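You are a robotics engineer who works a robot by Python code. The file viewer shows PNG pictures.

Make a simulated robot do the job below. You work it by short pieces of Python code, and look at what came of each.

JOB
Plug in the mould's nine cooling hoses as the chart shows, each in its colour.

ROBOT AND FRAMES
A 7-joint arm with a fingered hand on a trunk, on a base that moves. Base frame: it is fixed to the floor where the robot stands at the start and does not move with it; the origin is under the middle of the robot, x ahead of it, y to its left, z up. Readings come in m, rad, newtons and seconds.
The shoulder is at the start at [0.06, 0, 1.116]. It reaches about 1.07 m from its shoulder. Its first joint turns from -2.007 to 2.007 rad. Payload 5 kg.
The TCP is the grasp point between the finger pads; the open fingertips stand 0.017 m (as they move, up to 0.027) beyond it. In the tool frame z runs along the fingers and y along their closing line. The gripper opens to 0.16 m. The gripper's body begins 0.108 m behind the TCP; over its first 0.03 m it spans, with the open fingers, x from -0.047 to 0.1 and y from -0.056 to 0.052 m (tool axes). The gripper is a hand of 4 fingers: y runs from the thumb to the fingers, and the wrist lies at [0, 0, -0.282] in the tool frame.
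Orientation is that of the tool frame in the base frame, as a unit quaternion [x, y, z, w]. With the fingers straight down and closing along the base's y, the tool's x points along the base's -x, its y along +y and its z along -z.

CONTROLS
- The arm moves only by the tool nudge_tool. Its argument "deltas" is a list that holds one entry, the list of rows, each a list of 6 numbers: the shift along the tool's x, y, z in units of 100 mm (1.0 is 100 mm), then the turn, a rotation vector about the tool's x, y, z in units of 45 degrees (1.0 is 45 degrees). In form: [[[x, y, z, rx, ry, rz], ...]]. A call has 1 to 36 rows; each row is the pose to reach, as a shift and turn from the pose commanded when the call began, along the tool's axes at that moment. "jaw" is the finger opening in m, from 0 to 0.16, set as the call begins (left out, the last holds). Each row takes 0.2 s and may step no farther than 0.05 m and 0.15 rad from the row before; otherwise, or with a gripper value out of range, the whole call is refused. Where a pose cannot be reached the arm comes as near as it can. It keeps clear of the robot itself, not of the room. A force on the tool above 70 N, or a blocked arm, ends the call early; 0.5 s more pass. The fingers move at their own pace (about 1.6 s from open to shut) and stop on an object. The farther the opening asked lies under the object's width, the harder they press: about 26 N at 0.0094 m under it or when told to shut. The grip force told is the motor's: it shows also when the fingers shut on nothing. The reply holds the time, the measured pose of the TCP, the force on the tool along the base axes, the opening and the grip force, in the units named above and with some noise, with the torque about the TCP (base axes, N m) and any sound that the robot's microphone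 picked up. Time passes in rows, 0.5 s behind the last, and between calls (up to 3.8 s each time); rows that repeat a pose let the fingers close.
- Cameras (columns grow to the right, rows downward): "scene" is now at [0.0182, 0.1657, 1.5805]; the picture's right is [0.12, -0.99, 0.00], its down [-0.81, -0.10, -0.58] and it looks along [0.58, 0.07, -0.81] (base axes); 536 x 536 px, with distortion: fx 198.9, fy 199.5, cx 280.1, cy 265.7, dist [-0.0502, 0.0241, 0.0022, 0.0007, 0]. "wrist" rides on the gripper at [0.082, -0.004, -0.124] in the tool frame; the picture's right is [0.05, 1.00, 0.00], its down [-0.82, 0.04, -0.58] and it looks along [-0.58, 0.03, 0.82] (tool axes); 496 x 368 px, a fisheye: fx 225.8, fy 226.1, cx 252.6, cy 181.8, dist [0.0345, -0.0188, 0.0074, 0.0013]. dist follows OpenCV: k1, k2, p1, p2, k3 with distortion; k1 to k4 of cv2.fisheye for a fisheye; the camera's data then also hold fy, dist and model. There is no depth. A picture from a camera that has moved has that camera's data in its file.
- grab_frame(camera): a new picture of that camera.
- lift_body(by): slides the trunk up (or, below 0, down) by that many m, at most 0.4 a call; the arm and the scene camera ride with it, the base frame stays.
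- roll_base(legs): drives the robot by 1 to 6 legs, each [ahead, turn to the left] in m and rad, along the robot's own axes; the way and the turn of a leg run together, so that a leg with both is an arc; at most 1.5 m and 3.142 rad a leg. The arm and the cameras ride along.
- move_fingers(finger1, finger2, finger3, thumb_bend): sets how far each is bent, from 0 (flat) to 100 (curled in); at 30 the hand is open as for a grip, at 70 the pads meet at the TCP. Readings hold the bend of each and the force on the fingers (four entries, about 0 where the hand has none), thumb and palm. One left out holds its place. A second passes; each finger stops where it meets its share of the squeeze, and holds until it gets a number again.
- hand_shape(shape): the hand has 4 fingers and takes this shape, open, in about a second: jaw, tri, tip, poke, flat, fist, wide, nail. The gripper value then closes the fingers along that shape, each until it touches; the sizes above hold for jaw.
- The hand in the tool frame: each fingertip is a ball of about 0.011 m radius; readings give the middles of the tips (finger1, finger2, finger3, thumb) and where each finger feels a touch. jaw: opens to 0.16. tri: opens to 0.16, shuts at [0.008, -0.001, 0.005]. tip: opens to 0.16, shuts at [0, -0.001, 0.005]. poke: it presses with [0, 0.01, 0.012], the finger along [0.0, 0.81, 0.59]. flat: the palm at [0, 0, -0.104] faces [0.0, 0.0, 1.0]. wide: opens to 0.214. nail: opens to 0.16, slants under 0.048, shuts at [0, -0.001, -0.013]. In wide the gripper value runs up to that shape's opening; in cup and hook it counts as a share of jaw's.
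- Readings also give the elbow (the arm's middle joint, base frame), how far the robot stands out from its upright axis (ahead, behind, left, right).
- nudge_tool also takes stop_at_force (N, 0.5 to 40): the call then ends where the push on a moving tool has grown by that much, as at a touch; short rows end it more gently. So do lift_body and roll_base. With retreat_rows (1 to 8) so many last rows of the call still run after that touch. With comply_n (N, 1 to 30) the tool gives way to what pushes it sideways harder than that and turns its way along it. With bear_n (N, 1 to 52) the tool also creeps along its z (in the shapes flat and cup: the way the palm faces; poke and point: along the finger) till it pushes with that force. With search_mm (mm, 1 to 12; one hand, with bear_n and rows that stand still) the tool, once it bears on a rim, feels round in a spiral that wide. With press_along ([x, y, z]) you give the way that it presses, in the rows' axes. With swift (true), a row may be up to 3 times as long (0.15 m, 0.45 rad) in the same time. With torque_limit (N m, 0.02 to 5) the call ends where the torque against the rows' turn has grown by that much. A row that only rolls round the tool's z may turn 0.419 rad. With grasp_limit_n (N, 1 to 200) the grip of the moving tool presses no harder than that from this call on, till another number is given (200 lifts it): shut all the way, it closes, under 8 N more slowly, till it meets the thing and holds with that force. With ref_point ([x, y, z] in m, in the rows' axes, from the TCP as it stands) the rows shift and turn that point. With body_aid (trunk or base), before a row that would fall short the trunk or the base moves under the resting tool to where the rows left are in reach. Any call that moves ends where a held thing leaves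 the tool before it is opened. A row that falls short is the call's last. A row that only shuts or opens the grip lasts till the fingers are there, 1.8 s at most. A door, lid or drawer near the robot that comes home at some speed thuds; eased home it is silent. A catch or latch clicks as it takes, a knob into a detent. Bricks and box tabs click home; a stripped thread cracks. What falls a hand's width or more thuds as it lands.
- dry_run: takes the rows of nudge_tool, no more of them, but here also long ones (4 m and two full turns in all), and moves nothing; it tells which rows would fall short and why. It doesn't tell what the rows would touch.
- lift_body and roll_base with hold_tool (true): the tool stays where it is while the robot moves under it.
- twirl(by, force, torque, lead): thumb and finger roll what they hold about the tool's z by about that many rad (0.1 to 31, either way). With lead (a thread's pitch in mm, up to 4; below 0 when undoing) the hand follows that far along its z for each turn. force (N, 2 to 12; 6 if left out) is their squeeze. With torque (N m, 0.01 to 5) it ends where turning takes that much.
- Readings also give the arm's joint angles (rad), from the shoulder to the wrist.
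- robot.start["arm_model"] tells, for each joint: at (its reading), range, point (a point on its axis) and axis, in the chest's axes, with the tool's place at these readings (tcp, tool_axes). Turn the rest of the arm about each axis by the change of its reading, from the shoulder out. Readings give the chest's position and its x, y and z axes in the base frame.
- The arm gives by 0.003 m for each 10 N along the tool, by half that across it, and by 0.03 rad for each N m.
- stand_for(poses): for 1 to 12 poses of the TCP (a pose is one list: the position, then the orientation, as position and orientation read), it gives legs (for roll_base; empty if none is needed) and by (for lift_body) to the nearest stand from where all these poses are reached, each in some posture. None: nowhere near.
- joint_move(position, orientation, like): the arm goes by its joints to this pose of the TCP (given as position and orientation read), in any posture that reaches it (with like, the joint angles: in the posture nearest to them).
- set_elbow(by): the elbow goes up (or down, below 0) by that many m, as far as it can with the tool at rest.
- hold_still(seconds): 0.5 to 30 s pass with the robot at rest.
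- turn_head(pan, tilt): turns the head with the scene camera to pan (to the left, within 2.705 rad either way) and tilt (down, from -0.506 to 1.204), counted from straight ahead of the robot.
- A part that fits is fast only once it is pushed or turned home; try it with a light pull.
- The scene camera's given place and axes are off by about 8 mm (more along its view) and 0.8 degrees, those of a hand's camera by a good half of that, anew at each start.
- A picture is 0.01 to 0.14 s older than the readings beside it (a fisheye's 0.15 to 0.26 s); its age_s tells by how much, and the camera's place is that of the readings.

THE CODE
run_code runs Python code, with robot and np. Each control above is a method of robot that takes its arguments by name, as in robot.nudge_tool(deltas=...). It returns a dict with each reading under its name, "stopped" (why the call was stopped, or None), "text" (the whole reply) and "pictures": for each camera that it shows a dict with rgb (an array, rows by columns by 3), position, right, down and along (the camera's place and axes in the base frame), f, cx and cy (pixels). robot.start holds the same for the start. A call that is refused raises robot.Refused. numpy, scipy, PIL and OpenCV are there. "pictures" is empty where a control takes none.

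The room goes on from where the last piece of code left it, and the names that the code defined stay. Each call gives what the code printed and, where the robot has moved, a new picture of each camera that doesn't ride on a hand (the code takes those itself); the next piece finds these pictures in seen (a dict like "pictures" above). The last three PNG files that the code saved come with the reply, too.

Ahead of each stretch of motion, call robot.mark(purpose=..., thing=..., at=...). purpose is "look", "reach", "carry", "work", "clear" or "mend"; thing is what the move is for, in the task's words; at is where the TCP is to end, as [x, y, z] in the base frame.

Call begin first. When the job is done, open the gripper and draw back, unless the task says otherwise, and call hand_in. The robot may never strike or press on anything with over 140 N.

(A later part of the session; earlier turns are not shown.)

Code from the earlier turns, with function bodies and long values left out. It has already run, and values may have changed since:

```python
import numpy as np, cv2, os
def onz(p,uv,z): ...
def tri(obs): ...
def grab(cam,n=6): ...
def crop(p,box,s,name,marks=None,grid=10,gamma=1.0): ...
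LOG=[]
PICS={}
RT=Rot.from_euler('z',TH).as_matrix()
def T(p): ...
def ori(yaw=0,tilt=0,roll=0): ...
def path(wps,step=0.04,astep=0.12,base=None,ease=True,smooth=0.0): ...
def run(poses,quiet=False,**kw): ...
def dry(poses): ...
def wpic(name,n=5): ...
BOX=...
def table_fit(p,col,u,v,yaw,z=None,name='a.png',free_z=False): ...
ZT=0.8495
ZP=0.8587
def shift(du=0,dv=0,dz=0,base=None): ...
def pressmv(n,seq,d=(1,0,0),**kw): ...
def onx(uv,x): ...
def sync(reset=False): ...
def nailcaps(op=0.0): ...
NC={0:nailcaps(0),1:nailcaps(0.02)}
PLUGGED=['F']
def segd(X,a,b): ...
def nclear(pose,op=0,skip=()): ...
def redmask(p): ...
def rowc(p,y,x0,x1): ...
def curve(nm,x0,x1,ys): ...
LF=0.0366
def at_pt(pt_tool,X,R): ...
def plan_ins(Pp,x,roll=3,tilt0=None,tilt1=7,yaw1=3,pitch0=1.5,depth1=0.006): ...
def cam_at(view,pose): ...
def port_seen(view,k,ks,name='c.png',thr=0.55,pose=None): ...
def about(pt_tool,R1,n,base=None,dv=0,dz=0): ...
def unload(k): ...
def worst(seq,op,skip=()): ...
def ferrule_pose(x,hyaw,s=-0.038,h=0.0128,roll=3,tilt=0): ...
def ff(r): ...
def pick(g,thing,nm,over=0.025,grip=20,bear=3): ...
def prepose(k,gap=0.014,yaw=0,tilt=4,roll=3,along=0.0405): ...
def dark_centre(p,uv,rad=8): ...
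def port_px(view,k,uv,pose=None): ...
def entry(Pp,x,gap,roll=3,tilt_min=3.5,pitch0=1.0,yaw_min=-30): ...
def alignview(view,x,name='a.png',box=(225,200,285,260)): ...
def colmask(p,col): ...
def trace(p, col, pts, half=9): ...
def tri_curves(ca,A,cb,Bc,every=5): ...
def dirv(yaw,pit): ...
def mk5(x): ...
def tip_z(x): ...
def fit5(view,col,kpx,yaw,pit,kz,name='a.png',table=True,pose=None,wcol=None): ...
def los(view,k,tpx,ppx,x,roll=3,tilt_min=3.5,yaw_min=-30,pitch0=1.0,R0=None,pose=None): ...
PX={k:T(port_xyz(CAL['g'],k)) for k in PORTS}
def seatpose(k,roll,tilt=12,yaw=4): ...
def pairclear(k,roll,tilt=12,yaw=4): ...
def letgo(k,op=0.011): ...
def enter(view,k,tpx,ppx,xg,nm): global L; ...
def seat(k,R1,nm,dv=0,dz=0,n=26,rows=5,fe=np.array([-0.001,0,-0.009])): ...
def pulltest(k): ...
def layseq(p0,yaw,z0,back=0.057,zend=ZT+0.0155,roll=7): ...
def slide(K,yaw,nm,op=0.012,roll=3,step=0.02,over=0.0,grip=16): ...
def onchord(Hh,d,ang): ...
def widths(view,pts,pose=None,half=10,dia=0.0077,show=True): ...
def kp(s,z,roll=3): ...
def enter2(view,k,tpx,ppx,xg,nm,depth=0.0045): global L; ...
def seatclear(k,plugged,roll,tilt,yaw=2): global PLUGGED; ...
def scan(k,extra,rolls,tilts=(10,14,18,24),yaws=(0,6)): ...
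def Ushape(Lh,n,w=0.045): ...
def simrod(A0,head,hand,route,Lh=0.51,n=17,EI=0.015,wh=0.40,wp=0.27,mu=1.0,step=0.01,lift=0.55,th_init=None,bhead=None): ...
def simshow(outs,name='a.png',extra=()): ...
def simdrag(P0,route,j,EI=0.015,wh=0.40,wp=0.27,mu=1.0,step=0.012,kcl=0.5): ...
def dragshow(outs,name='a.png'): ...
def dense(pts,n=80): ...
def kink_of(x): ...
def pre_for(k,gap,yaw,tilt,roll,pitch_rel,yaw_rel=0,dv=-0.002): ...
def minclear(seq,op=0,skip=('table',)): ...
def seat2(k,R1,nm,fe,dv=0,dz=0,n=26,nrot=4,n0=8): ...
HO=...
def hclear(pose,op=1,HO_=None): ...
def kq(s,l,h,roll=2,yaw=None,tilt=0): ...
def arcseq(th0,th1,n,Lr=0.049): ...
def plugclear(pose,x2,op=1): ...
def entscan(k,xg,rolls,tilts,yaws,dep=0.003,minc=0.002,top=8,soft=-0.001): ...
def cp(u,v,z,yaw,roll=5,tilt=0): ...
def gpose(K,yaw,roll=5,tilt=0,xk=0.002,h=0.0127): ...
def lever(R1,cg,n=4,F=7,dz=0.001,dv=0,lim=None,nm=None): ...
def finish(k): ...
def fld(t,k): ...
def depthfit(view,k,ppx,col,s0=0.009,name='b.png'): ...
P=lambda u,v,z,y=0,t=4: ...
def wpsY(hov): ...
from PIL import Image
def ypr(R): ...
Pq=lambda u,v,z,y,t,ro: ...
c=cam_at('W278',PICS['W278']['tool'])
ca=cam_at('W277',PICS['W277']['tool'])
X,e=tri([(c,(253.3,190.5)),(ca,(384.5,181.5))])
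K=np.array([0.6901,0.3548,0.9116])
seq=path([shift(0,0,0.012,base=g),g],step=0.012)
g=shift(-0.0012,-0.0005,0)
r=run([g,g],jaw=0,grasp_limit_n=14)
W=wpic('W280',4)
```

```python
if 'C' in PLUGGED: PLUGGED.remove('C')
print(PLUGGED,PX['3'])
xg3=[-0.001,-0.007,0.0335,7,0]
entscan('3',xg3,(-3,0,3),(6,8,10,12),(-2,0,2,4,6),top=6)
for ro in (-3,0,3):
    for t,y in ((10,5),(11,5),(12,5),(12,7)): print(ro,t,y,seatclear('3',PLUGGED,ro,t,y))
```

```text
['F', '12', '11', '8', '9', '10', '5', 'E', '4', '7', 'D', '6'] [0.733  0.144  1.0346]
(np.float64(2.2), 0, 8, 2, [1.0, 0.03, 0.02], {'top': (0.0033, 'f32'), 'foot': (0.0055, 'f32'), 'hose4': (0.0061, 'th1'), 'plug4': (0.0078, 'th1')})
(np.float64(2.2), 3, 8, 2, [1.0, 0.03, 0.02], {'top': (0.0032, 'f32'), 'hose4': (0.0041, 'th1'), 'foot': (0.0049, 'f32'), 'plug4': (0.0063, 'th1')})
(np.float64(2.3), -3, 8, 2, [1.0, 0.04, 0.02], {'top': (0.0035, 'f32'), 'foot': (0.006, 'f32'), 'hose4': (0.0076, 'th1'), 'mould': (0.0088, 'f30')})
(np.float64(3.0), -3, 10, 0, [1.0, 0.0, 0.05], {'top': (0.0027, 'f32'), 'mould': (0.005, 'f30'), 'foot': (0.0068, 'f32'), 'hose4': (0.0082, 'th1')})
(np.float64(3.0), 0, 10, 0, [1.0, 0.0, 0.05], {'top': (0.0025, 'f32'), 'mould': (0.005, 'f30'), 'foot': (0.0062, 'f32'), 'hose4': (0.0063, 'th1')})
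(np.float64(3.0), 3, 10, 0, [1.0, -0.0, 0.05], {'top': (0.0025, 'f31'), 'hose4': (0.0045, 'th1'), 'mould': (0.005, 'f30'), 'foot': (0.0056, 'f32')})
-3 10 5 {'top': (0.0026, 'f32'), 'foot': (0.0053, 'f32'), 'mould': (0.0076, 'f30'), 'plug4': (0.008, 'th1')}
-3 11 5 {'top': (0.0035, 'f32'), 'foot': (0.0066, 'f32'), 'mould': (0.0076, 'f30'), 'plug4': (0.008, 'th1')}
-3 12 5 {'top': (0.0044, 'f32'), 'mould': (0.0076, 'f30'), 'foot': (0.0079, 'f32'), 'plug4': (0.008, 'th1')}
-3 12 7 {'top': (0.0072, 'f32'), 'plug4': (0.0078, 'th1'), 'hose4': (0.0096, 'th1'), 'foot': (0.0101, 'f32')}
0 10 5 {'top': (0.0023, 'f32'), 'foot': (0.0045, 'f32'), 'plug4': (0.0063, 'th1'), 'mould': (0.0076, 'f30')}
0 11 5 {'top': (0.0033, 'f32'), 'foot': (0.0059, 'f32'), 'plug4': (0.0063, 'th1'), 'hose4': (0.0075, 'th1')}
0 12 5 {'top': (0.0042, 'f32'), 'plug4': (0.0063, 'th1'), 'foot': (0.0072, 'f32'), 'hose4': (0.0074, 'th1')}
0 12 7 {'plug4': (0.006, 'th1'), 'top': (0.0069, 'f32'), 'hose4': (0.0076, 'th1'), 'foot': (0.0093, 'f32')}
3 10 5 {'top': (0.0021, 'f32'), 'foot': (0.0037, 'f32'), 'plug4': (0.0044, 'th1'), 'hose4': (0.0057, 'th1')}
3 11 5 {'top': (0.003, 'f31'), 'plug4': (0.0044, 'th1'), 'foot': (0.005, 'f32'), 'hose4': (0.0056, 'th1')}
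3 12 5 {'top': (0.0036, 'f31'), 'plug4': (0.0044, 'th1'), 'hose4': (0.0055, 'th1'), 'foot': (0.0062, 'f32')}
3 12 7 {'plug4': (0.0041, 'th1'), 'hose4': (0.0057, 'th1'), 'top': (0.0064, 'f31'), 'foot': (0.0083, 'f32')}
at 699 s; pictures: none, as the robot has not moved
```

```python
robot.mark(purpose='carry',thing='black hose, plug to port 3',at=[float(x) for x in pre_for('3',0.015,3,9,0,7,0)[0]])
out=shift(-0.018,-0.001,0.0005)
r=run(path([out],step=0.006),stop_at_force=6); ff(r)
W=wpic('W281',4); crop(W,(215,150,295,245),8,'a.png',grid=5,gamma=0.7)
pre=pre_for('3',0.015,3,9,0,7,0)
wps=[Pq(0.662,0.354,0.925,2,7,3),Pq(0.655,0.345,0.99,2,8,2),Pq(0.655,0.30,1.04,2,9,1),Pq(0.655,0.20,1.058,3,9,0),Pq(0.66,0.146,1.052,3,9,0),pre]
seq=path(wps,step=0.022,smooth=2.5)
H2={k:v for k,v in HO.items() if k!='6'}
for s in seq: print(np.round(T(s[0]),3),ypr(s[1]),hclear(s,0,H2))
print(dry(seq)['text'])
```

```text
(ended 0.0019 m, 0.003 rad off the last row)
t 700.9 uvz [0.6724 0.3533 0.907 ] F(uvz) [ 0.2 -0.1 -0.2] Tq [-0.    0.02  0.02] gap 0.0001 grip 13.7 stop stopped in row 5: the held thing left the tool; the commanded pose is now the measured one
   q [-0.545, 1.161, 0.787, 1.185, -1.197, 1.175, -0.929] elbow [0.414 0.055 1.339] chest z 1.2106
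   >> joints allow a turn about the tool's z of: [5.061, -2.094]
   >> stops so far: 1, the hardest at 97 N
   >> stopped in row 5: the held thing left the tool; the commanded pose is now the measured one
   [ 0.1841 -0.0781 -0.2   ] ['finger forces: [0.0, 0.1, 0.0, 0.0, 0.0, 0.1]'] [] []
[0.669 0.353 0.914] [2.1 6.4 3. ] {'h105': (0.0035, 'th2'), 'plug5': (0.0248, 'th2'), 'top': (0.0253, 'body0')}
[0.662 0.353 0.932] [2.  7.1 2.9] {'h105': (0.0056, 'th2'), 'plug5': (0.0294, 'th2'), 'top': (0.0313, 'body0')}
[0.659 0.35  0.954] [2.  7.4 2.6] {'h105': (0.0193, 'th1'), 'top': (0.0325, 'body0'), 'foot': (0.0352, 'body0')}
[0.657 0.347 0.975] [2.  7.8 2.2] {'h105': (0.0303, 'th1'), 'top': (0.0353, 'body0'), 'foot': (0.0355, 'body0')}
[0.655 0.34  0.995] [2.  8.1 1.9] {'foot': (0.0364, 'body0'), 'h105': (0.0386, 'th1'), 'top': (0.039, 'body0')}
[0.655 0.326 1.011] [2.  8.4 1.6] {'foot': (0.0387, 'body0'), 'top': (0.0456, 'body0'), 'h105': (0.0472, 'th1')}
[0.655 0.311 1.027] [2.  8.7 1.3] {'foot': (0.0405, 'f32'), 'blue': (0.0483, 'f31'), 'chart': (0.049, 'body0')}
[0.655 0.294 1.04 ] [2.1 9.  1. ] {'foot': (0.0392, 'f32'), 'blue': (0.0453, 'f31'), 'chart': (0.0495, 'body0')}
[0.655 0.274 1.045] [2.3 9.  0.7] {'foot': (0.0389, 'f32'), 'top': (0.0437, 'f32'), 'blue': (0.0438, 'f30')}
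[0.655 0.252 1.049] [2.5 9.  0.5] {'foot': (0.0386, 'f32'), 'top': (0.0395, 'f32'), 'blue': (0.0442, 'f30')}
[0.655 0.231 1.052] [2.7 9.  0.3] {'top': (0.0367, 'f31'), 'foot': (0.0387, 'f32'), 'blue': (0.0446, 'f30')}
[0.655 0.209 1.056] [2.9 9.  0.1] {'top': (0.0365, 'f31'), 'foot': (0.0388, 'f32'), 'mould': (0.0474, 'f31')}
[0.656 0.188 1.056] [3. 9. 0.] {'top': (0.0356, 'f31'), 'foot': (0.0378, 'f32'), 'mould': (0.044, 'f30')}
[0.658 0.166 1.054] [3. 9. 0.] {'top': (0.0339, 'f31'), 'foot': (0.0359, 'f32'), 'mould': (0.042, 'f30')}
[0.661 0.148 1.048] [3. 9. 0.] {'h4': (0.0263, 'th1'), 'top': (0.0319, 'f31'), 'foot': (0.0336, 'f32')}
[0.666 0.142 1.032] [3. 9. 0.] {'h4': (0.0101, 'th1'), 'plug4': (0.0252, 'th1'), 'top': (0.0292, 'f31')}
[0.668 0.141 1.025] [3. 9. 0.] {'h4': (0.0047, 'th1'), 'plug4': (0.021, 'th1'), 'top': (0.0274, 'f32')}
every row is in reach
fingertips at the last pose, as now bent (base frame): [[0.485, 0.475, 1.022], [0.555, 0.396, 1.038], [0.543, 0.493, 1.027], [0.562, 0.379, 1.04]]
at 701 s; pictures: scene, a.png
```

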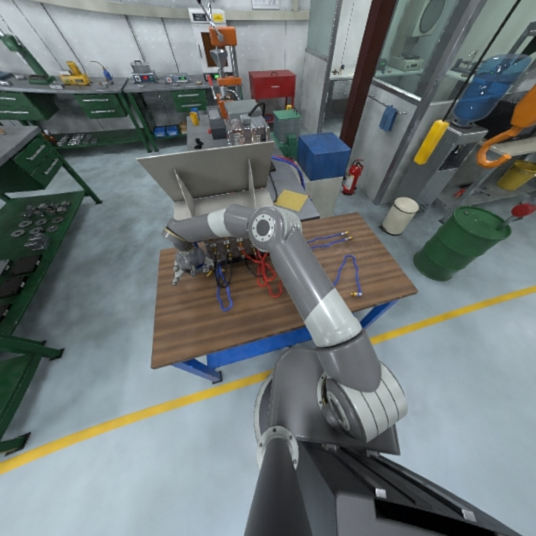

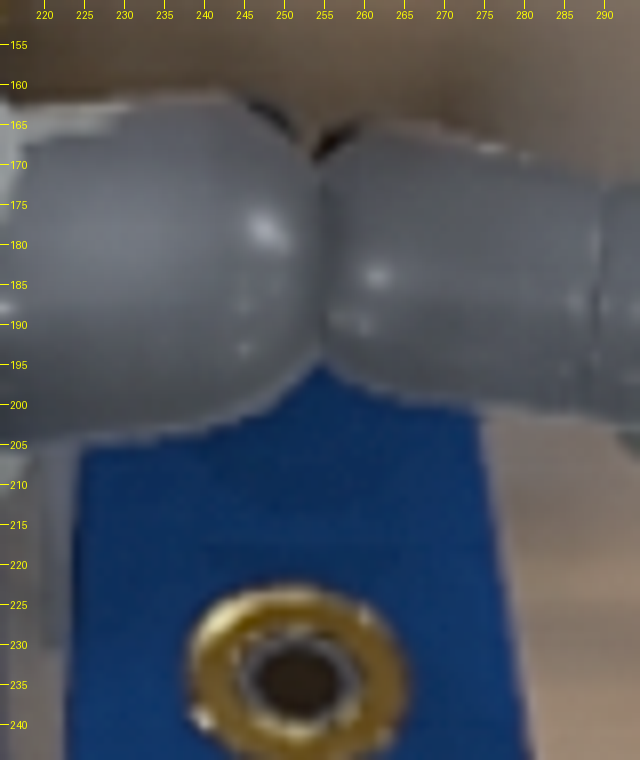

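```python
W=wpic('W282',6); Image.fromarray(W['rgb']).resize((992,736),Image.LANCZOS).save('c.png')
S=grab('scene',6); PICS['S282']=S; crop(S,(160,220,300,330),7,'b.png',grid=10,gamma=0.8)
print(LOG[-1])
```

```text
time: 700.9
position: [0.4809, 0.5879, 0.907]
orientation: [-0.216, 0.975, 0.037, 0.046]
force: [0.2, 0.0, -0.2]
wrist_torque: [-0.01, 0.02, 0.02]
finger_gap: 0.0001
grasp_force: 13.7
shape: nail
bend: [14.0, 76.0, 22.0, 87.0]
finger forces: [0.0, 0.1, 0.0, 0.0, 0.0, 0.1]
fingertips: [[0.0301, 0.1098, -0.003], [0.0003, 0.0062, -0.0145], [-0.0304, 0.0999, 0.0021], [-0.0001, -0.0118, -0.0154]]
joint angles: [-0.545, 1.161, 0.787, 1.185, -1.197, 1.175, -0.929]
elbow: [0.3593, 0.2119, 1.3387]
joints allow a turn about the tool's z of: [5.061, -2.094]
trunk travel left (down, up): [-0.82, 0.17]
robot x, y, heading: [0.0014, 0.0004, -0.001]
stands out: [0.526, 0.302, 0.71, 0.345]
chest position: [0.0003, 0.0014, 1.2106]
chest axes: [[1.0, 0.0001, -0.0001], [-0.0001, 1.0, -0.0004], [0.0001, 0.0004, 1.0]]
head pan, tilt: [0.117, 0.953]
stops so far: 1, the hardest at 97 N
stopped in row 5: the held thing left the tool; the commanded pose is now the measured one
at 701 s; pictures: c.png, b.png
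```

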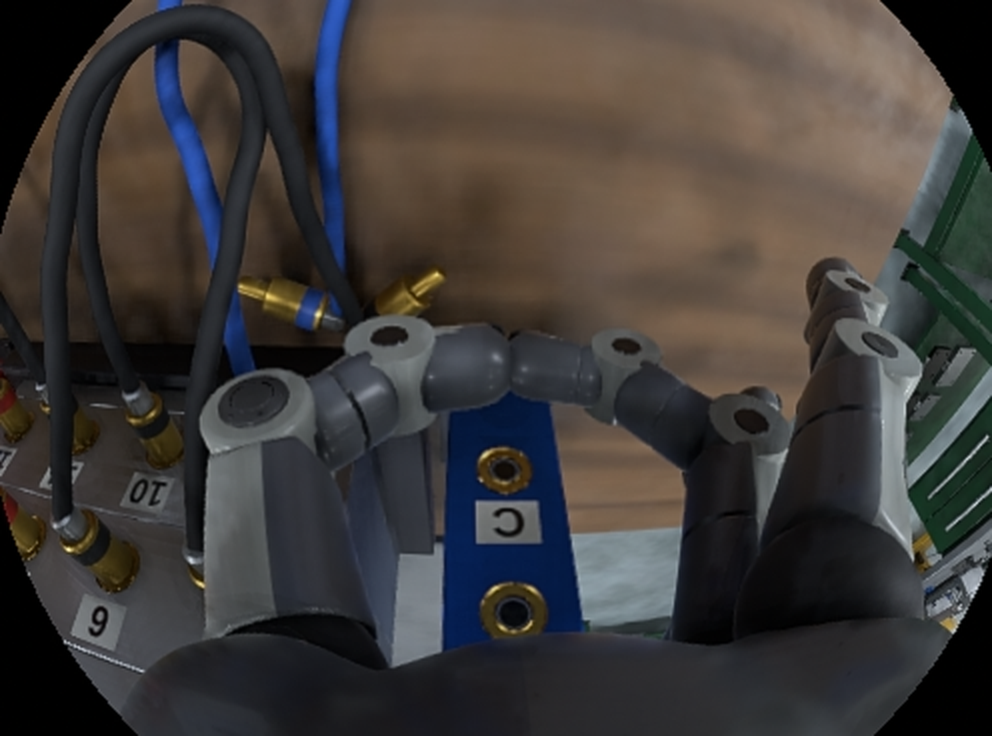

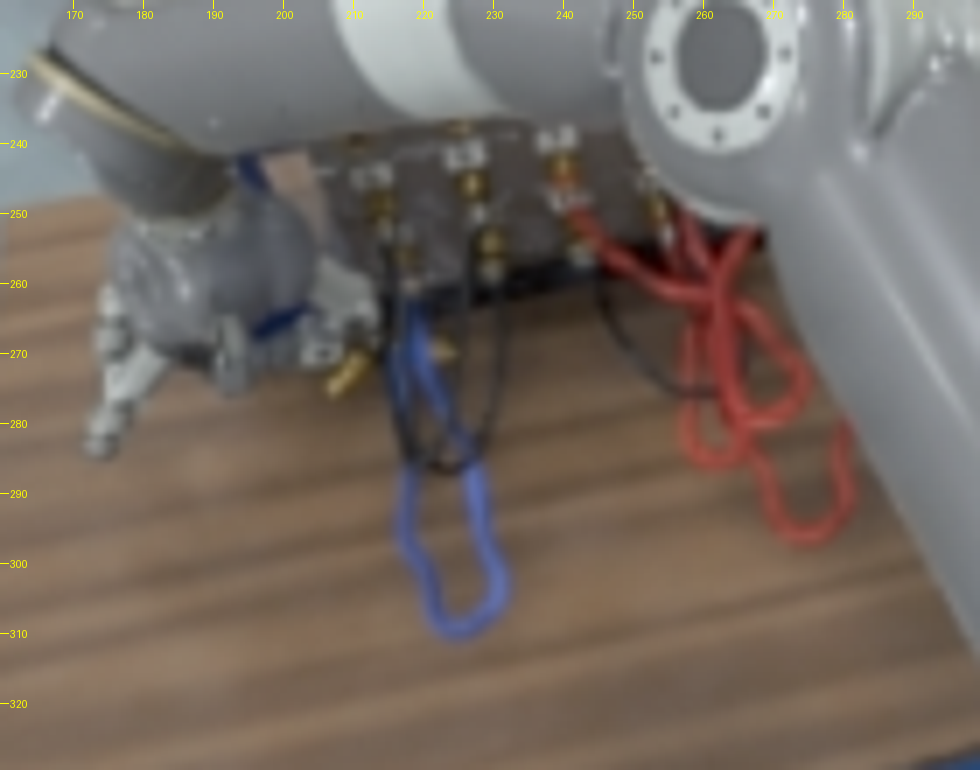

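```python
wps=[Pq(0.662,0.354,0.93,3,6,3),Pq(0.645,0.345,0.975,8,5,3)]
seq=path(wps,step=0.025,smooth=2)
for s in seq: print(np.round(T(s[0]),3),hclear(s,1,H2))
robot.mark(purpose='mend',thing='black hose, dropped plug for port 3',at=[float(x) for x in wps[-1][0]])
r=run(seq,jaw=0.015); ff(r)
W=wpic('W283',6); Image.fromarray(W['rgb']).resize((992,736),Image.LANCZOS).save('c.png')
crop(W,(130,50,290,210),6,'a.png',grid=10,gamma=0.7)
crop(PICS['W282'],(10,0,240,190),4.5,'b.png',grid=10,gamma=0.7)
```

```text
[0.669 0.353 0.914] {'h105': (-0.0019, 'th2'), 'plug5': (0.0207, 'th2'), 'top': (0.0235, 'body0')}
[0.662 0.353 0.932] {'h105': (0.0003, 'th2'), 'plug5': (0.0244, 'th2'), 'top': (0.0278, 'body0')}
[0.655 0.35  0.95 ] {'h105': (0.01, 'th1'), 'top': (0.0308, 'body0'), 'plug5': (0.0324, 'th2')}
[0.648 0.346 0.968] {'h105': (0.0176, 'th1'), 'top': (0.0346, 'body0'), 'foot': (0.0353, 'body0')}
[0.645 0.345 0.975] {'h105': (0.0211, 'th1'), 'top': (0.0365, 'body0'), 'foot': (0.0365, 'body0')}
t 702.5 uvz [0.6456 0.3456 0.9742] F(uvz) [-0.4 -0.4 -0.3] Tq [ 0.02 -0.01  0.01] gap 0.0148 grip 0.0 stop None
   q [-0.482, 1.019, 0.841, 1.304, -1.147, 1.234, -1.045] elbow [0.394 0.032 1.389] chest z 1.2106
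   >> joints allow a turn about the tool's z of: [5.411, -1.92]
   >> stops so far: 1, the hardest at 97 N
   [-0.3795 -0.3821 -0.3   ] ['finger forces: [0.0, 0.1, 0.0, 0.0, 0.0, 0.0]'] [] []
at 703 s; pictures: scene, c.png, a.png, b.png
```

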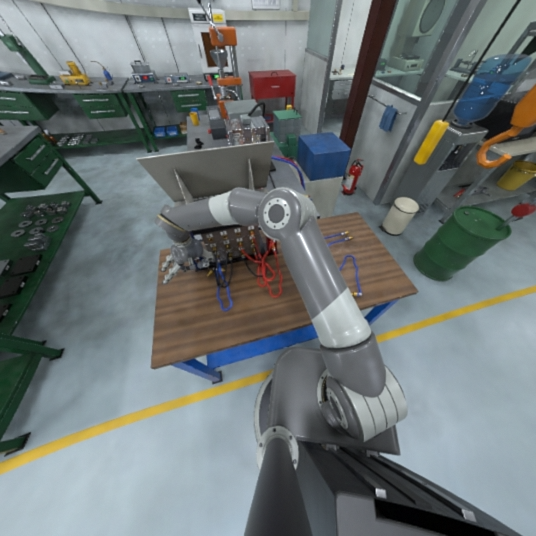

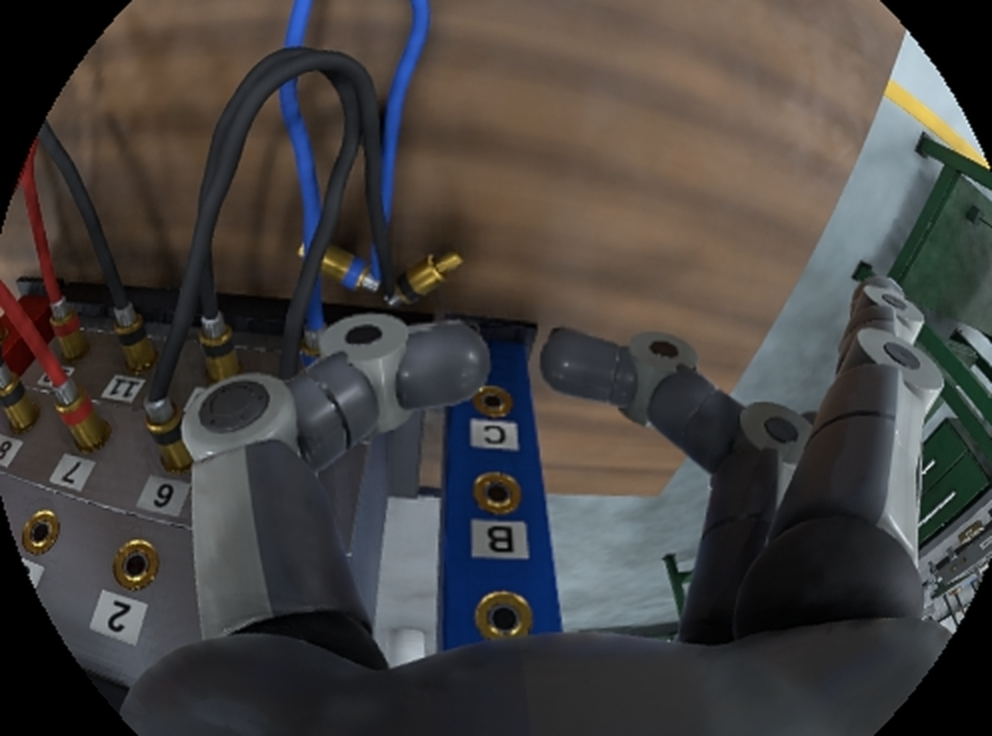

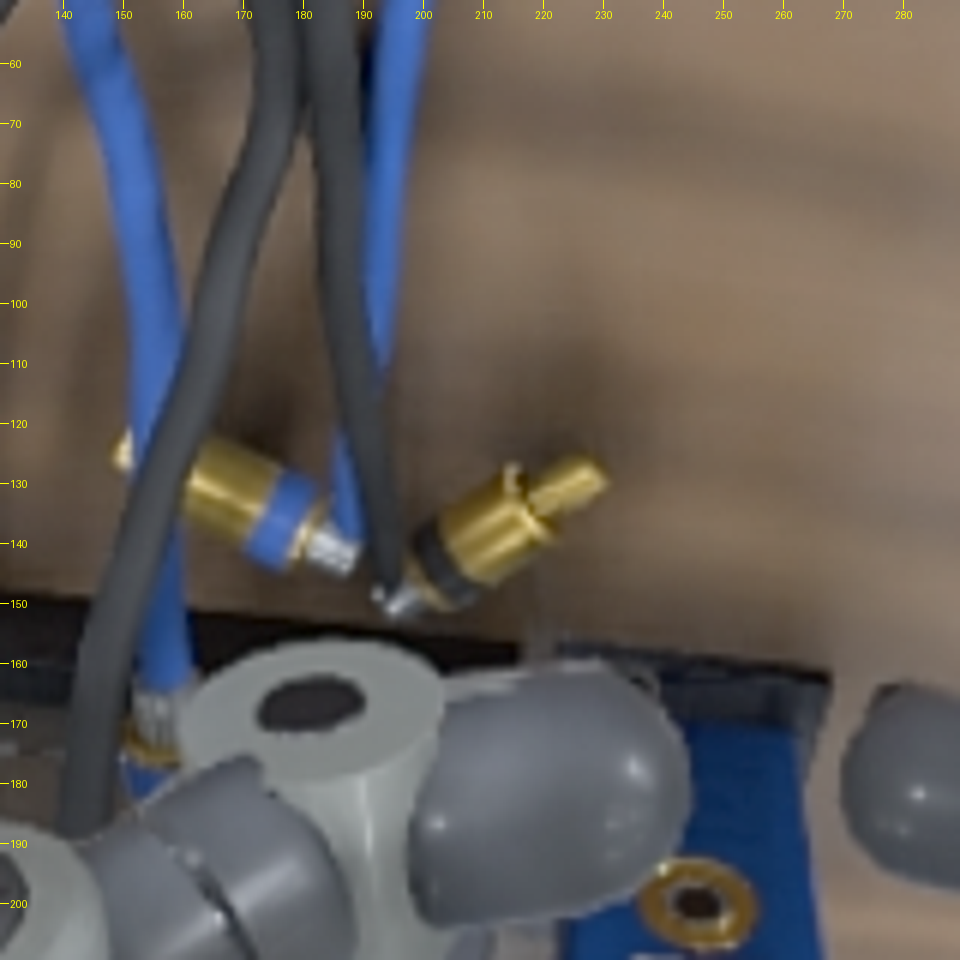

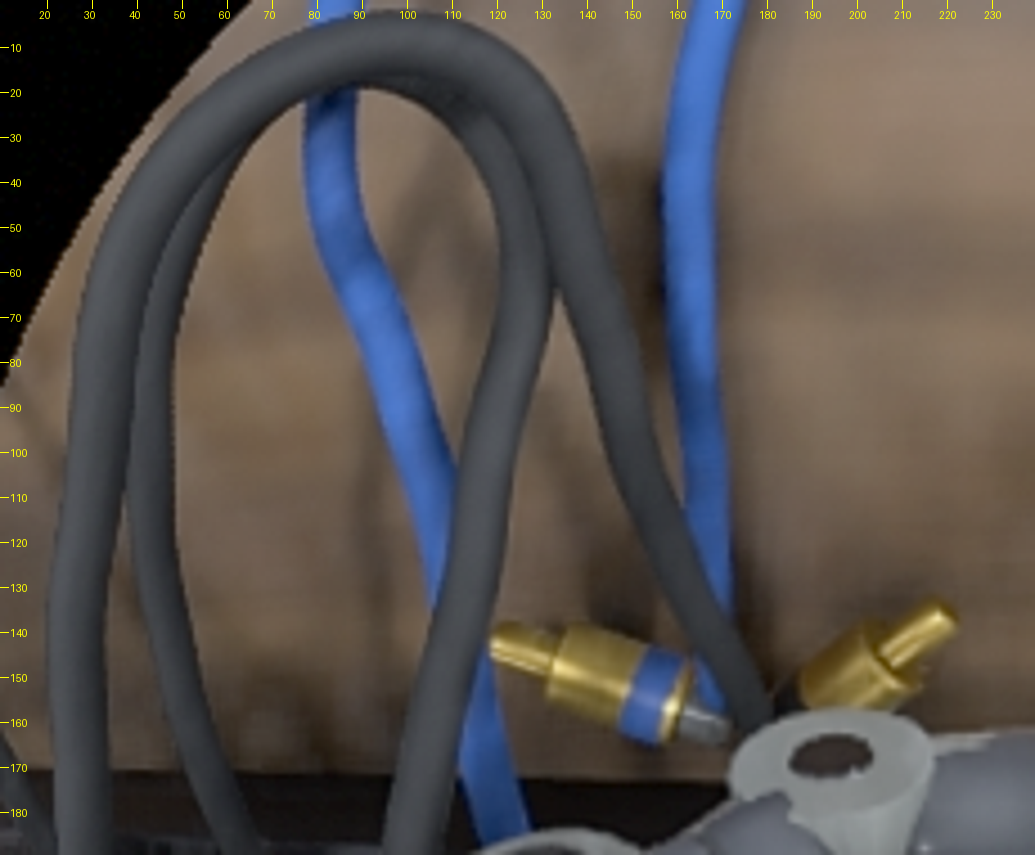

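```python
ca=cam_at('W283',PICS['W283']['tool']); cb=cam_at('W282',PICS['W282']['tool'])
crop(PICS['W283'],(80,10,240,170),6,'a.png',grid=10,gamma=0.6)
A=dense([(193.5,147),(191,132),(188.3,115),(186.2,95),(185.2,75),(184.5,55),(181,41),(172,32.5),(158,28.5)])
Bc=dense([(177,157),(170,140),(160,120),(151,100),(145.5,75),(140,55),(133,33),(122,17),(105,8),(85,10),(60,22)])
for a,X in tri_curves(ca,A,cb,Bc,every=max(1,len(A)//16)): print(np.round(a),np.round(X,4))
print(T(onz(ca,(194,149),ZP)),T(onz(ca,(228,128),ZP)), T(onz(ca,(189,143),ZP)),T(onz(ca,(150,124.5),ZP)))
```

```text
[192. 139.] [0.6989 0.2865 0.8534]
[191. 130.] [0.6862 0.2848 0.8559]
[189. 122.] [0.6727 0.2837 0.8615]
[188. 114.] [0.6595 0.2833 0.8689]
[187. 105.] [0.6471 0.2833 0.8766]
[186.  97.] [0.6349 0.2833 0.8837]
[186.  88.] [0.6269 0.2823 0.8836]
[185.  80.] [0.6181 0.2814 0.8832]
[185.  71.] [0.6103 0.2807 0.8836]
[185.  63.] [0.6011 0.281  0.8883]
[184.  54.] [0.5926 0.2807 0.8919]
[183.  46.] [0.5754 0.2942 0.9632]
[179.  38.] [0.5787 0.2758 0.8951]
[173.  33.] [0.5756 0.2659 0.8806]
[165.  29.] [0.5759 0.2448 0.836 ]
[0.7102 0.2901 0.8587] [0.6766 0.328  0.8587] [0.7024 0.2837 0.8587] [0.682  0.2359 0.8587]
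at 703 s; pictures: a.png
```

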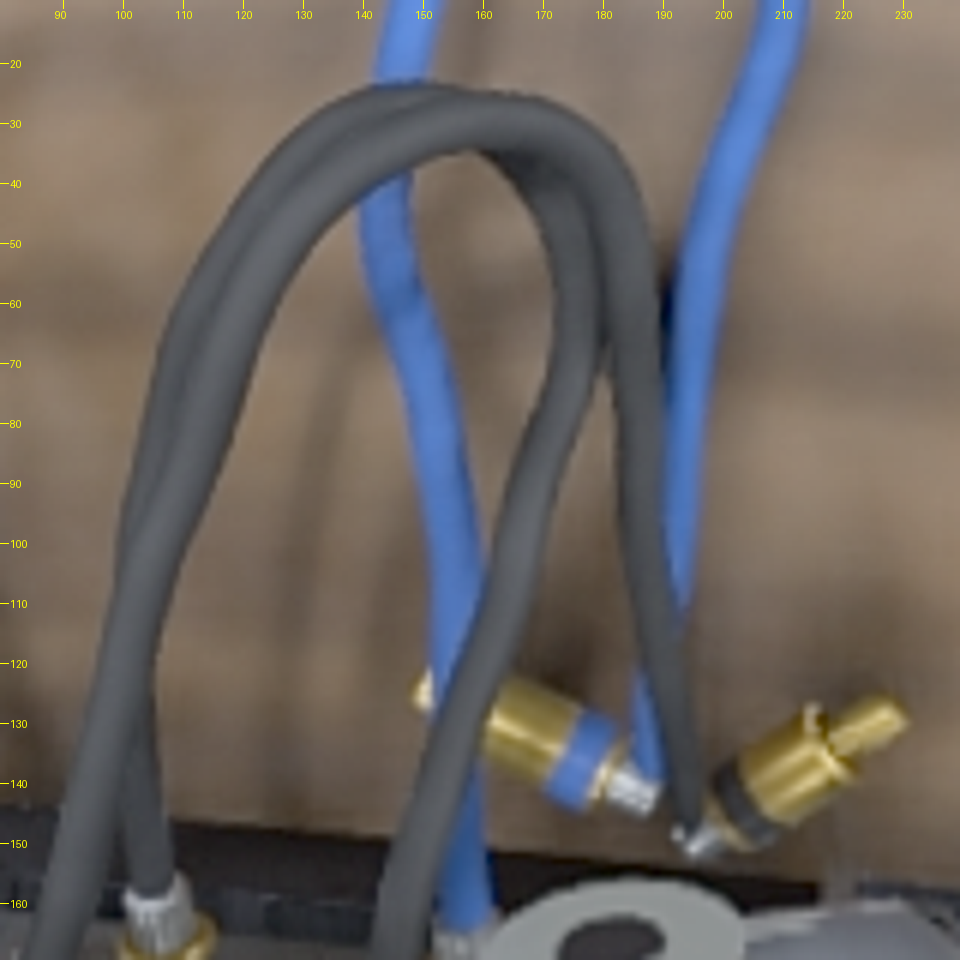

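```python
for op in NC:
    P_,Rr,N=NC[op]
    print(op,[(n,np.round(p,3).tolist(),r) for p,r,n in zip(P_,Rr,N) if n.startswith(('th','f2'))])
import re
rows=[]
for t in LOG:
    d={l.split(':')[0]:l.split(':',1)[1].strip() for l in t.split('\n') if ':' in l}
    if 'fingertips' in d: rows.append((d.get('shape'),float(d['finger_gap']),eval(d['bend']),eval(d['fingertips'])))
seen_=set()
for s,g,b,f in sorted(rows,key=lambda q:(q[0] or '',q[1])):
    k=(s,round(g/0.006))
    if k not in seen_: seen_.add(k); print(s,g,b,f[1],f[3],f[0])
c8=cam_at('W278',PICS['W278']['tool']); c7=cam_at('W277',PICS['W277']['tool'])
A=dense([(156,160),(157,135),(156,110),(153,85),(149,65),(144.5,50),(144,38)])
B7=dense([(323,143),(327,115),(331,85),(332,60),(330,35),(325,12)])
print('blue 9'); 
for a,X in tri_curves(ca,A,c7,B7,every=max(1,len(A)//10)): print(np.round(a),np.round(X,4))
A=dense([(144,186),(146.5,160),(153,138),(163,115),(169,88),(175.5,68),(175,50),(170,38)])
B7=dense([(343,170),(346,135),(352,105),(358,70),(362,40),(357,15)])
print('black 5'); 
for a,X in tri_curves(ca,A,c7,B7,every=max(1,len(A)//10)): print(np.round(a),np.round(X,4))
```

```text
0 [('th0', [0.0, -0.015, -0.014], np.float64(0.012)), ('th0', [0.0, -0.023, -0.015], np.float64(0.012)), ('th0', [0.0, -0.03, -0.016], np.float64(0.012)), ('th0', [0.0, -0.038, -0.017], np.float64(0.012)), ('th1', [0.0, -0.038, -0.017], np.float64(0.013)), ('th1', [0.0, -0.042, -0.023], np.float64(0.013)), ('th1', [0.0, -0.046, -0.029], np.float64(0.013)), ('th1', [0.0, -0.05, -0.034], np.float64(0.013)), ('th1', [0.0, -0.054, -0.04], np.float64(0.013)), ('th1', [0.0, -0.058, -0.046], np.float64(0.013)), ('th1', [0.0, -0.062, -0.051], np.float64(0.013)), ('th2', [0.0, -0.062, -0.051], np.float64(0.015)), ('th2', [0.0, -0.06, -0.057],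 np.float64(0.015)), ('th2', [0.0, -0.058, -0.063], np.float64(0.015)), ('th2', [0.0, -0.056, -0.069], np.float64(0.015)), ('th2', [0.0, -0.054, -0.075], np.float64(0.015)), ('th2', [0.0, -0.052, -0.081], np.float64(0.015)), ('th2', [0.0, -0.05, -0.087], np.float64(0.015)), ('th2', [0.0, -0.048, -0.092], np.float64(0.015)), ('th2', [0.0, -0.046, -0.098], np.float64(0.015)), ('th2', [0.0, -0.044, -0.104], np.float64(0.015)), ('th2', [0.0, -0.042, -0.11], np.float64(0.015)), ('f20', [0.0, 0.01, -0.012], np.float64(0.011)), ('f20', [0.0, 0.017, -0.013], np.float64(0.011)), ('f20', [0.0, 0.023, -0.014], np.float64(0.011)), ('f20', [0.0, 0.029, -0.015], np.float64(0.011)), ('f20', [0.0, 0.036, -0.016], np.float64(0.011)), ('f21', [0.0, 0.036, -0.016], np.float64(0.012)), ('f21', [0.0, 0.04, -0.022], np.float64(0.012)), ('f21', [0.0, 0.044, -0.028], np.float64(0.012)), ('f21', [0.0, 0.048, -0.034], np.float64(0.012)), ('f21', [0.0, 0.052, -0.039], np.float64(0.012)), ('f21', [0.0, 0.056, -0.045], np.float64(0.012)), ('f21', [0.0, 0.06, -0.051], np.float64(0.012)), ('f22', [0.0, 0.06, -0.051], np.float64(0.013)), ('f22', [0.0, 0.058, -0.057], np.float64(0.013)), ('f22', [0.0, 0.056, -0.062], np.float64(0.013)), ('f22', [0.0, 0.055, -0.068], np.float64(0.013)), ('f22', [0.0, 0.053, -0.074], np.float64(0.013)), ('f22', [0.0, 0.051, -0.08], np.float64(0.013)), ('f22', [0.0, 0.049, -0.086], np.float64(0.013)), ('f22', [0.0, 0.047, -0.092], np.float64(0.013)), ('f22', [0.0, 0.046, -0.098], np.float64(0.013)), ('f22', [0.0, 0.044, -0.104], np.float64(0.013)), ('f22', [0.0, 0.042, -0.11], np.float64(0.013))]
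1 [('th0', [0.0, -0.025, -0.014], np.float64(0.012)), ('th0', [0.0, -0.033, -0.015], np.float64(0.012)), ('th0', [0.0, -0.04, -0.016], np.float64(0.012)), ('th0', [0.0, -0.048, -0.017], np.float64(0.012)), ('th1', [0.0, -0.048, -0.017], np.float64(0.013)), ('th1', [0.0, -0.051, -0.023], np.float64(0.013)), ('th1', [0.0, -0.055, -0.029], np.float64(0.013)), ('th1', [0.0, -0.058, -0.034], np.float64(0.013)), ('th1', [0.0, -0.061, -0.04], np.float64(0.013)), ('th1', [0.0, -0.065, -0.046], np.float64(0.013)), ('th1', [0.0, -0.068, -0.051], np.float64(0.013)), ('th2', [0.0, -0.068, -0.051], np.float64(0.015)), ('th2', [0.0, -0.065, -0.057], np.float64(0.015)), ('th2', [0.0, -0.063, -0.063], np.float64(0.015)), ('th2', [0.0, -0.06, -0.069], np.float64(0.015)), ('th2', [0.0, -0.058, -0.075], np.float64(0.015)), ('th2', [0.0, -0.055, -0.081], np.float64(0.015)), ('th2', [0.0, -0.052, -0.087], np.float64(0.015)), ('th2', [0.0, -0.05, -0.092], np.float64(0.015)), ('th2', [0.0, -0.047, -0.098], np.float64(0.015)), ('th2', [0.0, -0.045, -0.104], np.float64(0.015)), ('th2', [0.0, -0.042, -0.11], np.float64(0.015)), ('f20', [0.0, 0.02, -0.012], np.float64(0.011)), ('f20', [0.0, 0.027, -0.013], np.float64(0.011)), ('f20', [0.0, 0.033, -0.014], np.float64(0.011)), ('f20', [0.0, 0.039, -0.015], np.float64(0.011)), ('f20', [0.0, 0.046, -0.016], np.float64(0.011)), ('f21', [0.0, 0.046, -0.016], np.float64(0.012)), ('f21', [0.0, 0.049, -0.022], np.float64(0.012)), ('f21', [0.0, 0.052, -0.028], np.float64(0.012)), ('f21', [0.0, 0.056, -0.034], np.float64(0.012)), ('f21', [0.0, 0.059, -0.039], np.float64(0.012)), ('f21', [0.0, 0.063, -0.045], np.float64(0.012)), ('f21', [0.0, 0.066, -0.051], np.float64(0.012)), ('f22', [0.0, 0.066, -0.051], np.float64(0.013)), ('f22', [0.0, 0.064, -0.057], np.float64(0.013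)), ('f22', [0.0, 0.061, -0.062], np.float64(0.013)), ('f22', [0.0, 0.059, -0.068], np.float64(0.013)), ('f22', [0.0, 0.056, -0.074], np.float64(0.013)), ('f22', [0.0, 0.054, -0.08], np.float64(0.013)), ('f22', [0.0, 0.052, -0.086], np.float64(0.013)), ('f22', [0.0, 0.049, -0.092], np.float64(0.013)), ('f22', [0.0, 0.047, -0.098], np.float64(0.013)), ('f22', [0.0, 0.044, -0.104], np.float64(0.013)), ('f22', [0.0, 0.042, -0.11], np.float64(0.013))]
fingers 0.0974 [0.0, 53.0, 100.0, 92.0] [-0.0002, 0.0439, 0.0076] [0.0006, 0.0176, -0.0181] [0.0303, 0.127, -0.0165]
fingers 0.1073 [0.0, 53.0, 100.0, 80.0] [0.0002, 0.0448, 0.0066] [-0.0004, 0.008, -0.0141] [0.0303, 0.127, -0.0165]
fingers 0.1158 [0.0, 67.0, 100.0, 81.0] [0.0006, 0.017, 0.0055] [-0.0002, 0.0002, -0.0033] [0.0301, 0.127, -0.0172]
fingers 0.1185 [0.0, 68.0, 100.0, 81.0] [-0.0004, 0.0185, 0.0002] [0.0001, -0.0038, 0.0001] [0.0303, 0.127, -0.0165]
fingers 0.1234 [0.0, 52.0, 100.0, 72.0] [0.0004, 0.0456, 0.006] [0.0001, -0.0087, 0.0019] [0.0303, 0.127, -0.0165]
fingers 0.1329 [0.0, 69.0, 100.0, 70.0] [0.0001, 0.012, 0.0057] [-0.0004, -0.0162, 0.006] [0.0294, 0.1265, -0.017]
fingers 0.1353 [0.0, 71.0, 100.0, 66.0] [0.0004, 0.0105, 0.0022] [-0.0002, -0.0202, 0.0032] [0.0303, 0.127, -0.0165]
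fingers 0.1425 [0.0, 62.0, 100.0, 63.0] [0.0003, 0.0259, 0.0063] [-0.0003, -0.0262, 0.0035] [0.0301, 0.127, -0.0172]
fingers 0.1539 [0.0, 57.0, 100.0, 57.0] [0.0004, 0.0371, 0.0065] [0.0, -0.0388, 0.0039] [0.0303, 0.127, -0.0165]
nail 0.0 [14.0, 75.0, 12.0, 60.0] [0.0009, 0.0077, -0.0107] [0.0003, -0.0153, -0.0135] [0.0306, 0.1099, -0.0027]
nail 0.0032 [27.0, 73.0, 27.0, 85.0] [-0.0002, 0.0145, -0.0118] [0.0001, -0.013, -0.0143] [0.0302, 0.094, 0.0044]
nail 0.0105 [23.0, 73.0, 16.0, 58.0] [0.0001, 0.0149, -0.0118] [0.0007, -0.0193, -0.0144] [0.0298, 0.1001, 0.0009]
nail 0.0154 [2.0, 71.0, 3.0, 57.0] [0.0002, 0.0175, -0.0116] [0.0006, -0.0192, -0.0137] [0.03, 0.1244, -0.015]
nail 0.0231 [2.0, 70.0, 2.0, 55.0] [-0.0003, 0.0209, -0.0117] [-0.0001, -0.0243, -0.0134] [0.0299, 0.124, -0.0153]
nail 0.0303 [2.0, 68.0, 2.0, 51.0] [0.0005, 0.0242, -0.0114] [-0.0006, -0.0304, -0.0135] [0.0304, 0.1249, -0.0149]
nail 0.0358 [2.0, 66.0, 2.0, 50.0] [0.0003, 0.0287, -0.0112] [-0.0001, -0.0316, -0.0145] [0.0304, 0.1249, -0.0149]
nail 0.0879 [1.0, 52.0, 2.0, 43.0] [0.0002, 0.047, 0.0057] [0.0008, -0.0634, 0.0044] [0.0302, 0.125, -0.0153]
blue 9
[156. 160.] [0.6878 0.2612 0.9185]
[157. 148.] [0.6775 0.2609 0.9126]
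[157. 135.] [0.6666 0.2605 0.908 ]
[157. 123.] [0.6548 0.2597 0.9043]
[156. 110.] [0.6437 0.2584 0.9013]
[155.  98.] [0.6327 0.2566 0.8988]
[153.  85.] [0.6219 0.2543 0.8963]
[151.  73.] [0.6108 0.2512 0.8933]
[148.  61.] [0.6005 0.2475 0.8916]
[144.  49.] [0.5898 0.2429 0.889 ]
black 5
[144. 186.] [0.6812 0.264  0.9627]
[145. 170.] [0.6721 0.2633 0.9539]
[148. 155.] [0.6631 0.2639 0.9461]
[152. 140.] [0.6536 0.2659 0.9374]
[159. 126.] [0.646  0.2689 0.9277]
[164. 111.] [0.6366 0.2712 0.9186]
[167.  96.] [0.6254 0.2721 0.9121]
[171.  81.] [0.6141 0.2736 0.9048]
[176.  66.] [0.6026 0.2749 0.8968]
[175.  51.] [0.5902 0.2722 0.8916]
at 703 s; pictures: none, as the robot has not moved
```

```python
HO['105']=[[0.696,0.204,0.914],[0.65,0.207,0.905],[0.61,0.215,0.897],[0.582,0.232,0.892],[0.577,0.255,0.891],[0.59,0.272,0.893],[0.614,0.274,0.905],[0.637,0.271,0.919],[0.654,0.266,0.938],[0.681,0.264,0.963],[0.696,0.265,0.974]]
HO['9']=[[0.696,0.262,0.914],[0.655,0.26,0.903],[0.622,0.254,0.894],[0.59,0.243,0.882],[0.55,0.24,0.86]]
HO['6']=[[0.696,0.204,0.974],[0.65,0.207,0.95],[0.60,0.22,0.915],[0.578,0.25,0.90],[0.592,0.28,0.895],[0.635,0.283,0.883],[0.66,0.283,0.869],[0.71,0.29,0.857]]
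BOX['bbase']=([0.72,0.328,0.85],[0.80,0.39,0.862])
x=table_fit(ca,'black',0.69,0.313,131); print(x)
Nn=np.array([0.6805,0.3236])
H3={k:HO[k] for k in ('105','9','6')}
def allclear(g,op=1,H=None):
    o=hclear(g,op,H); P_,Rr,N=NC[op]; X=(P_@g[1].T+g[0])@RT
    sp=[i for i,n in enumerate(N) if n.startswith(('f1','f3'))]
    hard={k:v for k,v in nclear(g,op,skip=('table',)).items() if not k.startswith('hose')}
    return list(hard.items())[:2],{k:v for k,v in o.items() if k[0]=='h'},round(float((X[sp,2]-Rr[sp]).min()-ZT),4)
for yw in (-25,-35,-45):
    for ti in (10,18,25):
        g=at_pt(np.array([0,-0.0014,-0.0085]),np.r_[Nn,ZP],ori(yw,ti,3)); print(yw,ti,*allclear(g,1,H3))
```

```text
plug [  0.6979   0.3018 128.5036] cost 734.2
[  0.6979   0.3018 128.5036]
-25 10 [('blue', (-0.0096, 'f32')), ('bbase', (0.0103, 'f21'))] {'h6': (-0.0123, 'th1'), 'h105': (-0.0119, 'th2'), 'h9': (-0.0116, 'th2')} 0.006
-25 18 [('blue', (-0.0017, 'f32')), ('bbase', (0.0111, 'f21'))] {'h6': (-0.0128, 'th1'), 'h105': (-0.0117, 'th2'), 'h9': (-0.0083, 'th2')} 0.0017
-25 25 [('blue', (0.005, 'f31')), ('bbase', (0.0118, 'f21'))] {'h6': (-0.0126, 'th1'), 'h105': (-0.0106, 'th2'), 'h9': (-0.0053, 'th2')} -0.002
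-35 10 [('blue', (-0.0197, 'f32')), ('bbase', (0.0037, 'f21'))] {'h6': (-0.0146, 'th1'), 'h105': (-0.0103, 'th2')} 0.006
-35 18 [('blue', (-0.0131, 'f31')), ('bbase', (0.0043, 'f21'))] {'h6': (-0.0143, 'th1'), 'h105': (-0.008, 'th2')} 0.0017
-35 25 [('blue', (-0.0091, 'f31')), ('bbase', (0.0049, 'f21'))] {'h6': (-0.0148, 'th1'), 'h105': (-0.0057, 'th2')} -0.002
-45 10 [('blue', (-0.0293, 'f31')), ('bbase', (-0.0016, 'f21'))] {'h6': (-0.0135, 'th1'), 'h105': (-0.0056, 'th2')} 0.006
-45 18 [('blue', (-0.0242, 'f31')), ('bbase', (-0.0012, 'f21'))] {'h6': (-0.0119, 'th1'), 'h105': (-0.0027, 'th2')} 0.0017
-45 25 [('blue', (-0.0196, 'f31')), ('bbase', (-0.0009, 'f21'))] {'h6': (-0.0096, 'th2')} -0.002
at 703 s; pictures: a.png
```

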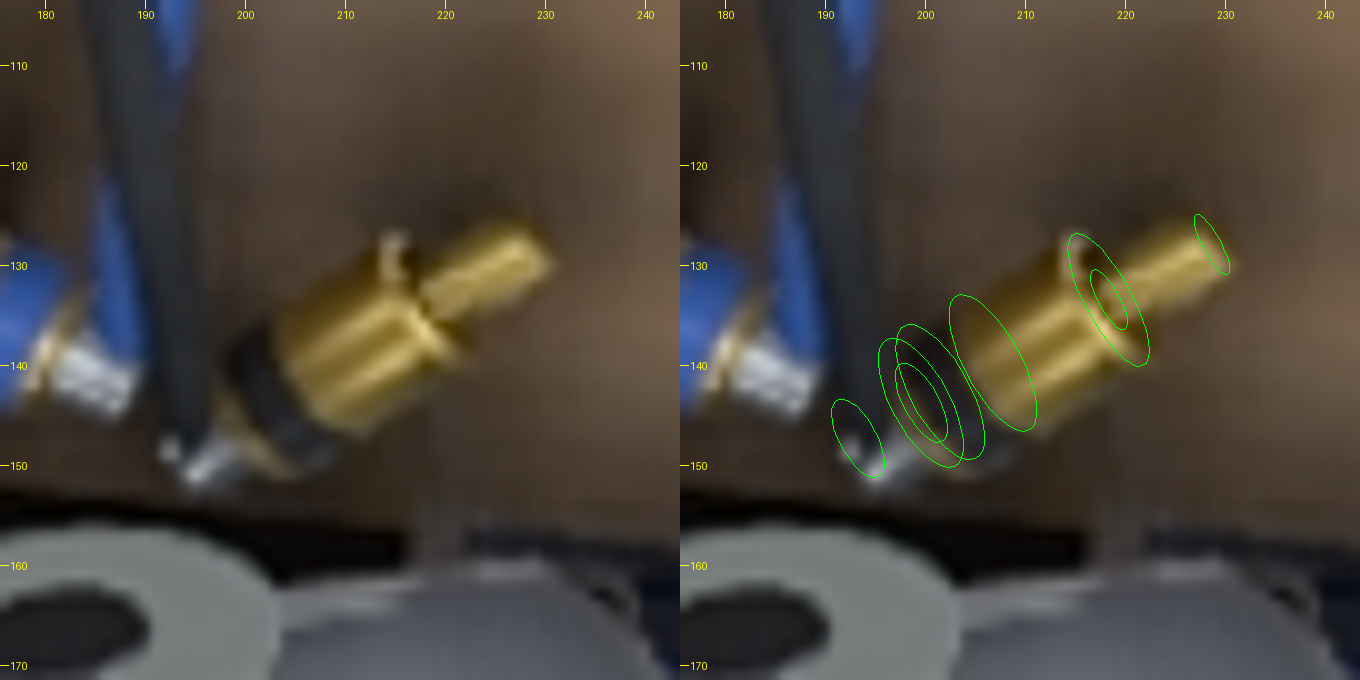

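```python
def chain(pts,r,name,step=0.007):
    o=[]
    for a,b in zip(pts[:-1],pts[1:]):
        a=np.array(a,float);b=np.array(b,float); n=max(2,int(np.linalg.norm(b-a)/step)+1)
        o+=[(a+(b-a)*t,r,name) for t in np.linspace(0,1,n)]
    return o
P_,Rr,N=NC[1]
keep=[(p,r,n) for p,r,n in zip(P_,Rr,N) if not n.startswith(('th','f2','f3'))]
keep+=chain([(0,-0.021,0.004),(0,-0.038,-0.018),(0,-0.06,-0.05),(0,-0.042,-0.11)],0.0135,'th')
keep+=chain([(0,0.019,0.006),(0,0.035,-0.017),(0,0.057,-0.048),(0,0.042,-0.11)],0.012,'f2')
keep+=chain([(-0.03,0.042,-0.11),(-0.03,0.035,-0.045),(-0.03,-0.005,-0.03),(-0.03,-0.02,-0.05)],0.012,'f3')
NC[2]=(np.array([k[0] for k in keep]),np.array([k[1] for k in keep]),[k[2] for k in keep])
PT=np.array([0,-0.001,0.005])
ax=np.array([np.cos(np.radians(129.5)),np.sin(np.radians(129.5))]); Nn=np.array([0.7095,0.2890])+ax*(LF+0.0085); print(Nn)
for yw in (-42,-48):
    for ti in (10,16,22):
        for ro in (0,4):
            g=at_pt(PT,np.r_[Nn,ZT+0.012],ori(yw,ti,ro)); print(yw,ti,ro,*allclear(g,2,H3))
K2=np.array([0.595,0.38]); h2=112; a2=np.array([np.cos(np.radians(h2)),np.sin(np.radians(h2))])
g=at_pt(PT,np.r_[Nn,ZT+0.012],ori(-46,18,2)); g2=at_pt(PT,np.r_[K2+a2*(LF+0.0085),ZT+0.012],ori(h2-180,10,2))
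gp=gpose(np.r_[K2,ZP],110,roll=5,tilt=7,xk=0.0025,h=0.0128)
print(dry([shift(0,0,0.03,base=g),g,g2,shift(0,0,0.05,base=g2),(shift(0,0,0.06,base=gp)[0],ori(20,7,3)),shift(0,0,0.05,base=gp),gp])['text'])
```

```text
[0.6808 0.3238]
-42 10 0 [('blue', (0.0027, 'f3')), ('bbase', (0.0119, 'f2'))] {'h105': (-0.0021, 'th'), 'h6': (0.0018, 'th')} 0.0155
-42 10 4 [('blue', (0.0053, 'f3')), ('bbase', (0.0127, 'f2'))] {'h105': (-0.0048, 'th'), 'h6': (-0.0012, 'th')} 0.0242
-42 16 0 [('blue', (0.007, 'f3')), ('bbase', (0.0124, 'f2'))] {'h105': (0.0011, 'th'), 'h6': (0.0024, 'th')} 0.012
-42 16 4 [('blue', (0.0097, 'f3')), ('bbase', (0.013, 'f2'))] {'h105': (-0.0018, 'th'), 'h6': (-0.0006, 'th')} 0.0207
-42 22 0 [('blue', (0.0114, 'f3')), ('bbase', (0.0128, 'f2'))] {'h6': (0.003, 'th'), 'h105': (0.0042, 'th')} 0.0083
-42 22 4 [('bbase', (0.0133, 'f2')), ('blue', (0.0142, 'f3'))] {'h6': (-0.0002, 'th'), 'h105': (0.0013, 'th')} 0.0171
-48 10 0 [('blue', (0.0017, 'f3')), ('bbase', (0.0099, 'f2'))] {'h105': (0.0025, 'th'), 'h6': (0.0038, 'th')} 0.0155
-48 10 4 [('blue', (0.005, 'f3')), ('bbase', (0.0109, 'f2'))] {'h105': (-0.0003, 'th'), 'h6': (0.0008, 'th')} 0.0242
-48 16 0 [('blue', (0.0054, 'f3')), ('bbase', (0.0105, 'f2'))] {'h6': (0.0049, 'th'), 'h105': (0.0062, 'th')} 0.012
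-48 16 4 [('blue', (0.0084, 'f3')), ('bbase', (0.0112, 'f2'))] {'h6': (0.002, 'th'), 'h105': (0.0034, 'th')} 0.0207
-48 22 0 [('blue', (0.0094, 'f3')), ('bbase', (0.0109, 'f2'))] {'h6': (0.006, 'th'), 'h105': (0.0098, 'th')} 0.0083
-48 22 4 [('bbase', (0.0115, 'f2')), ('blue', (0.0125, 'f3'))] {'h6': (0.0035, 'th'), 'h105': (0.007, 'th')} 0.0171
every row is in reach
fingertips at the last pose, as now bent (base frame): [[0.326, 0.477, 0.872], [0.383, 0.572, 0.863], [0.286, 0.521, 0.879], [0.411, 0.597, 0.862]]
at 703 s; pictures: scene
```

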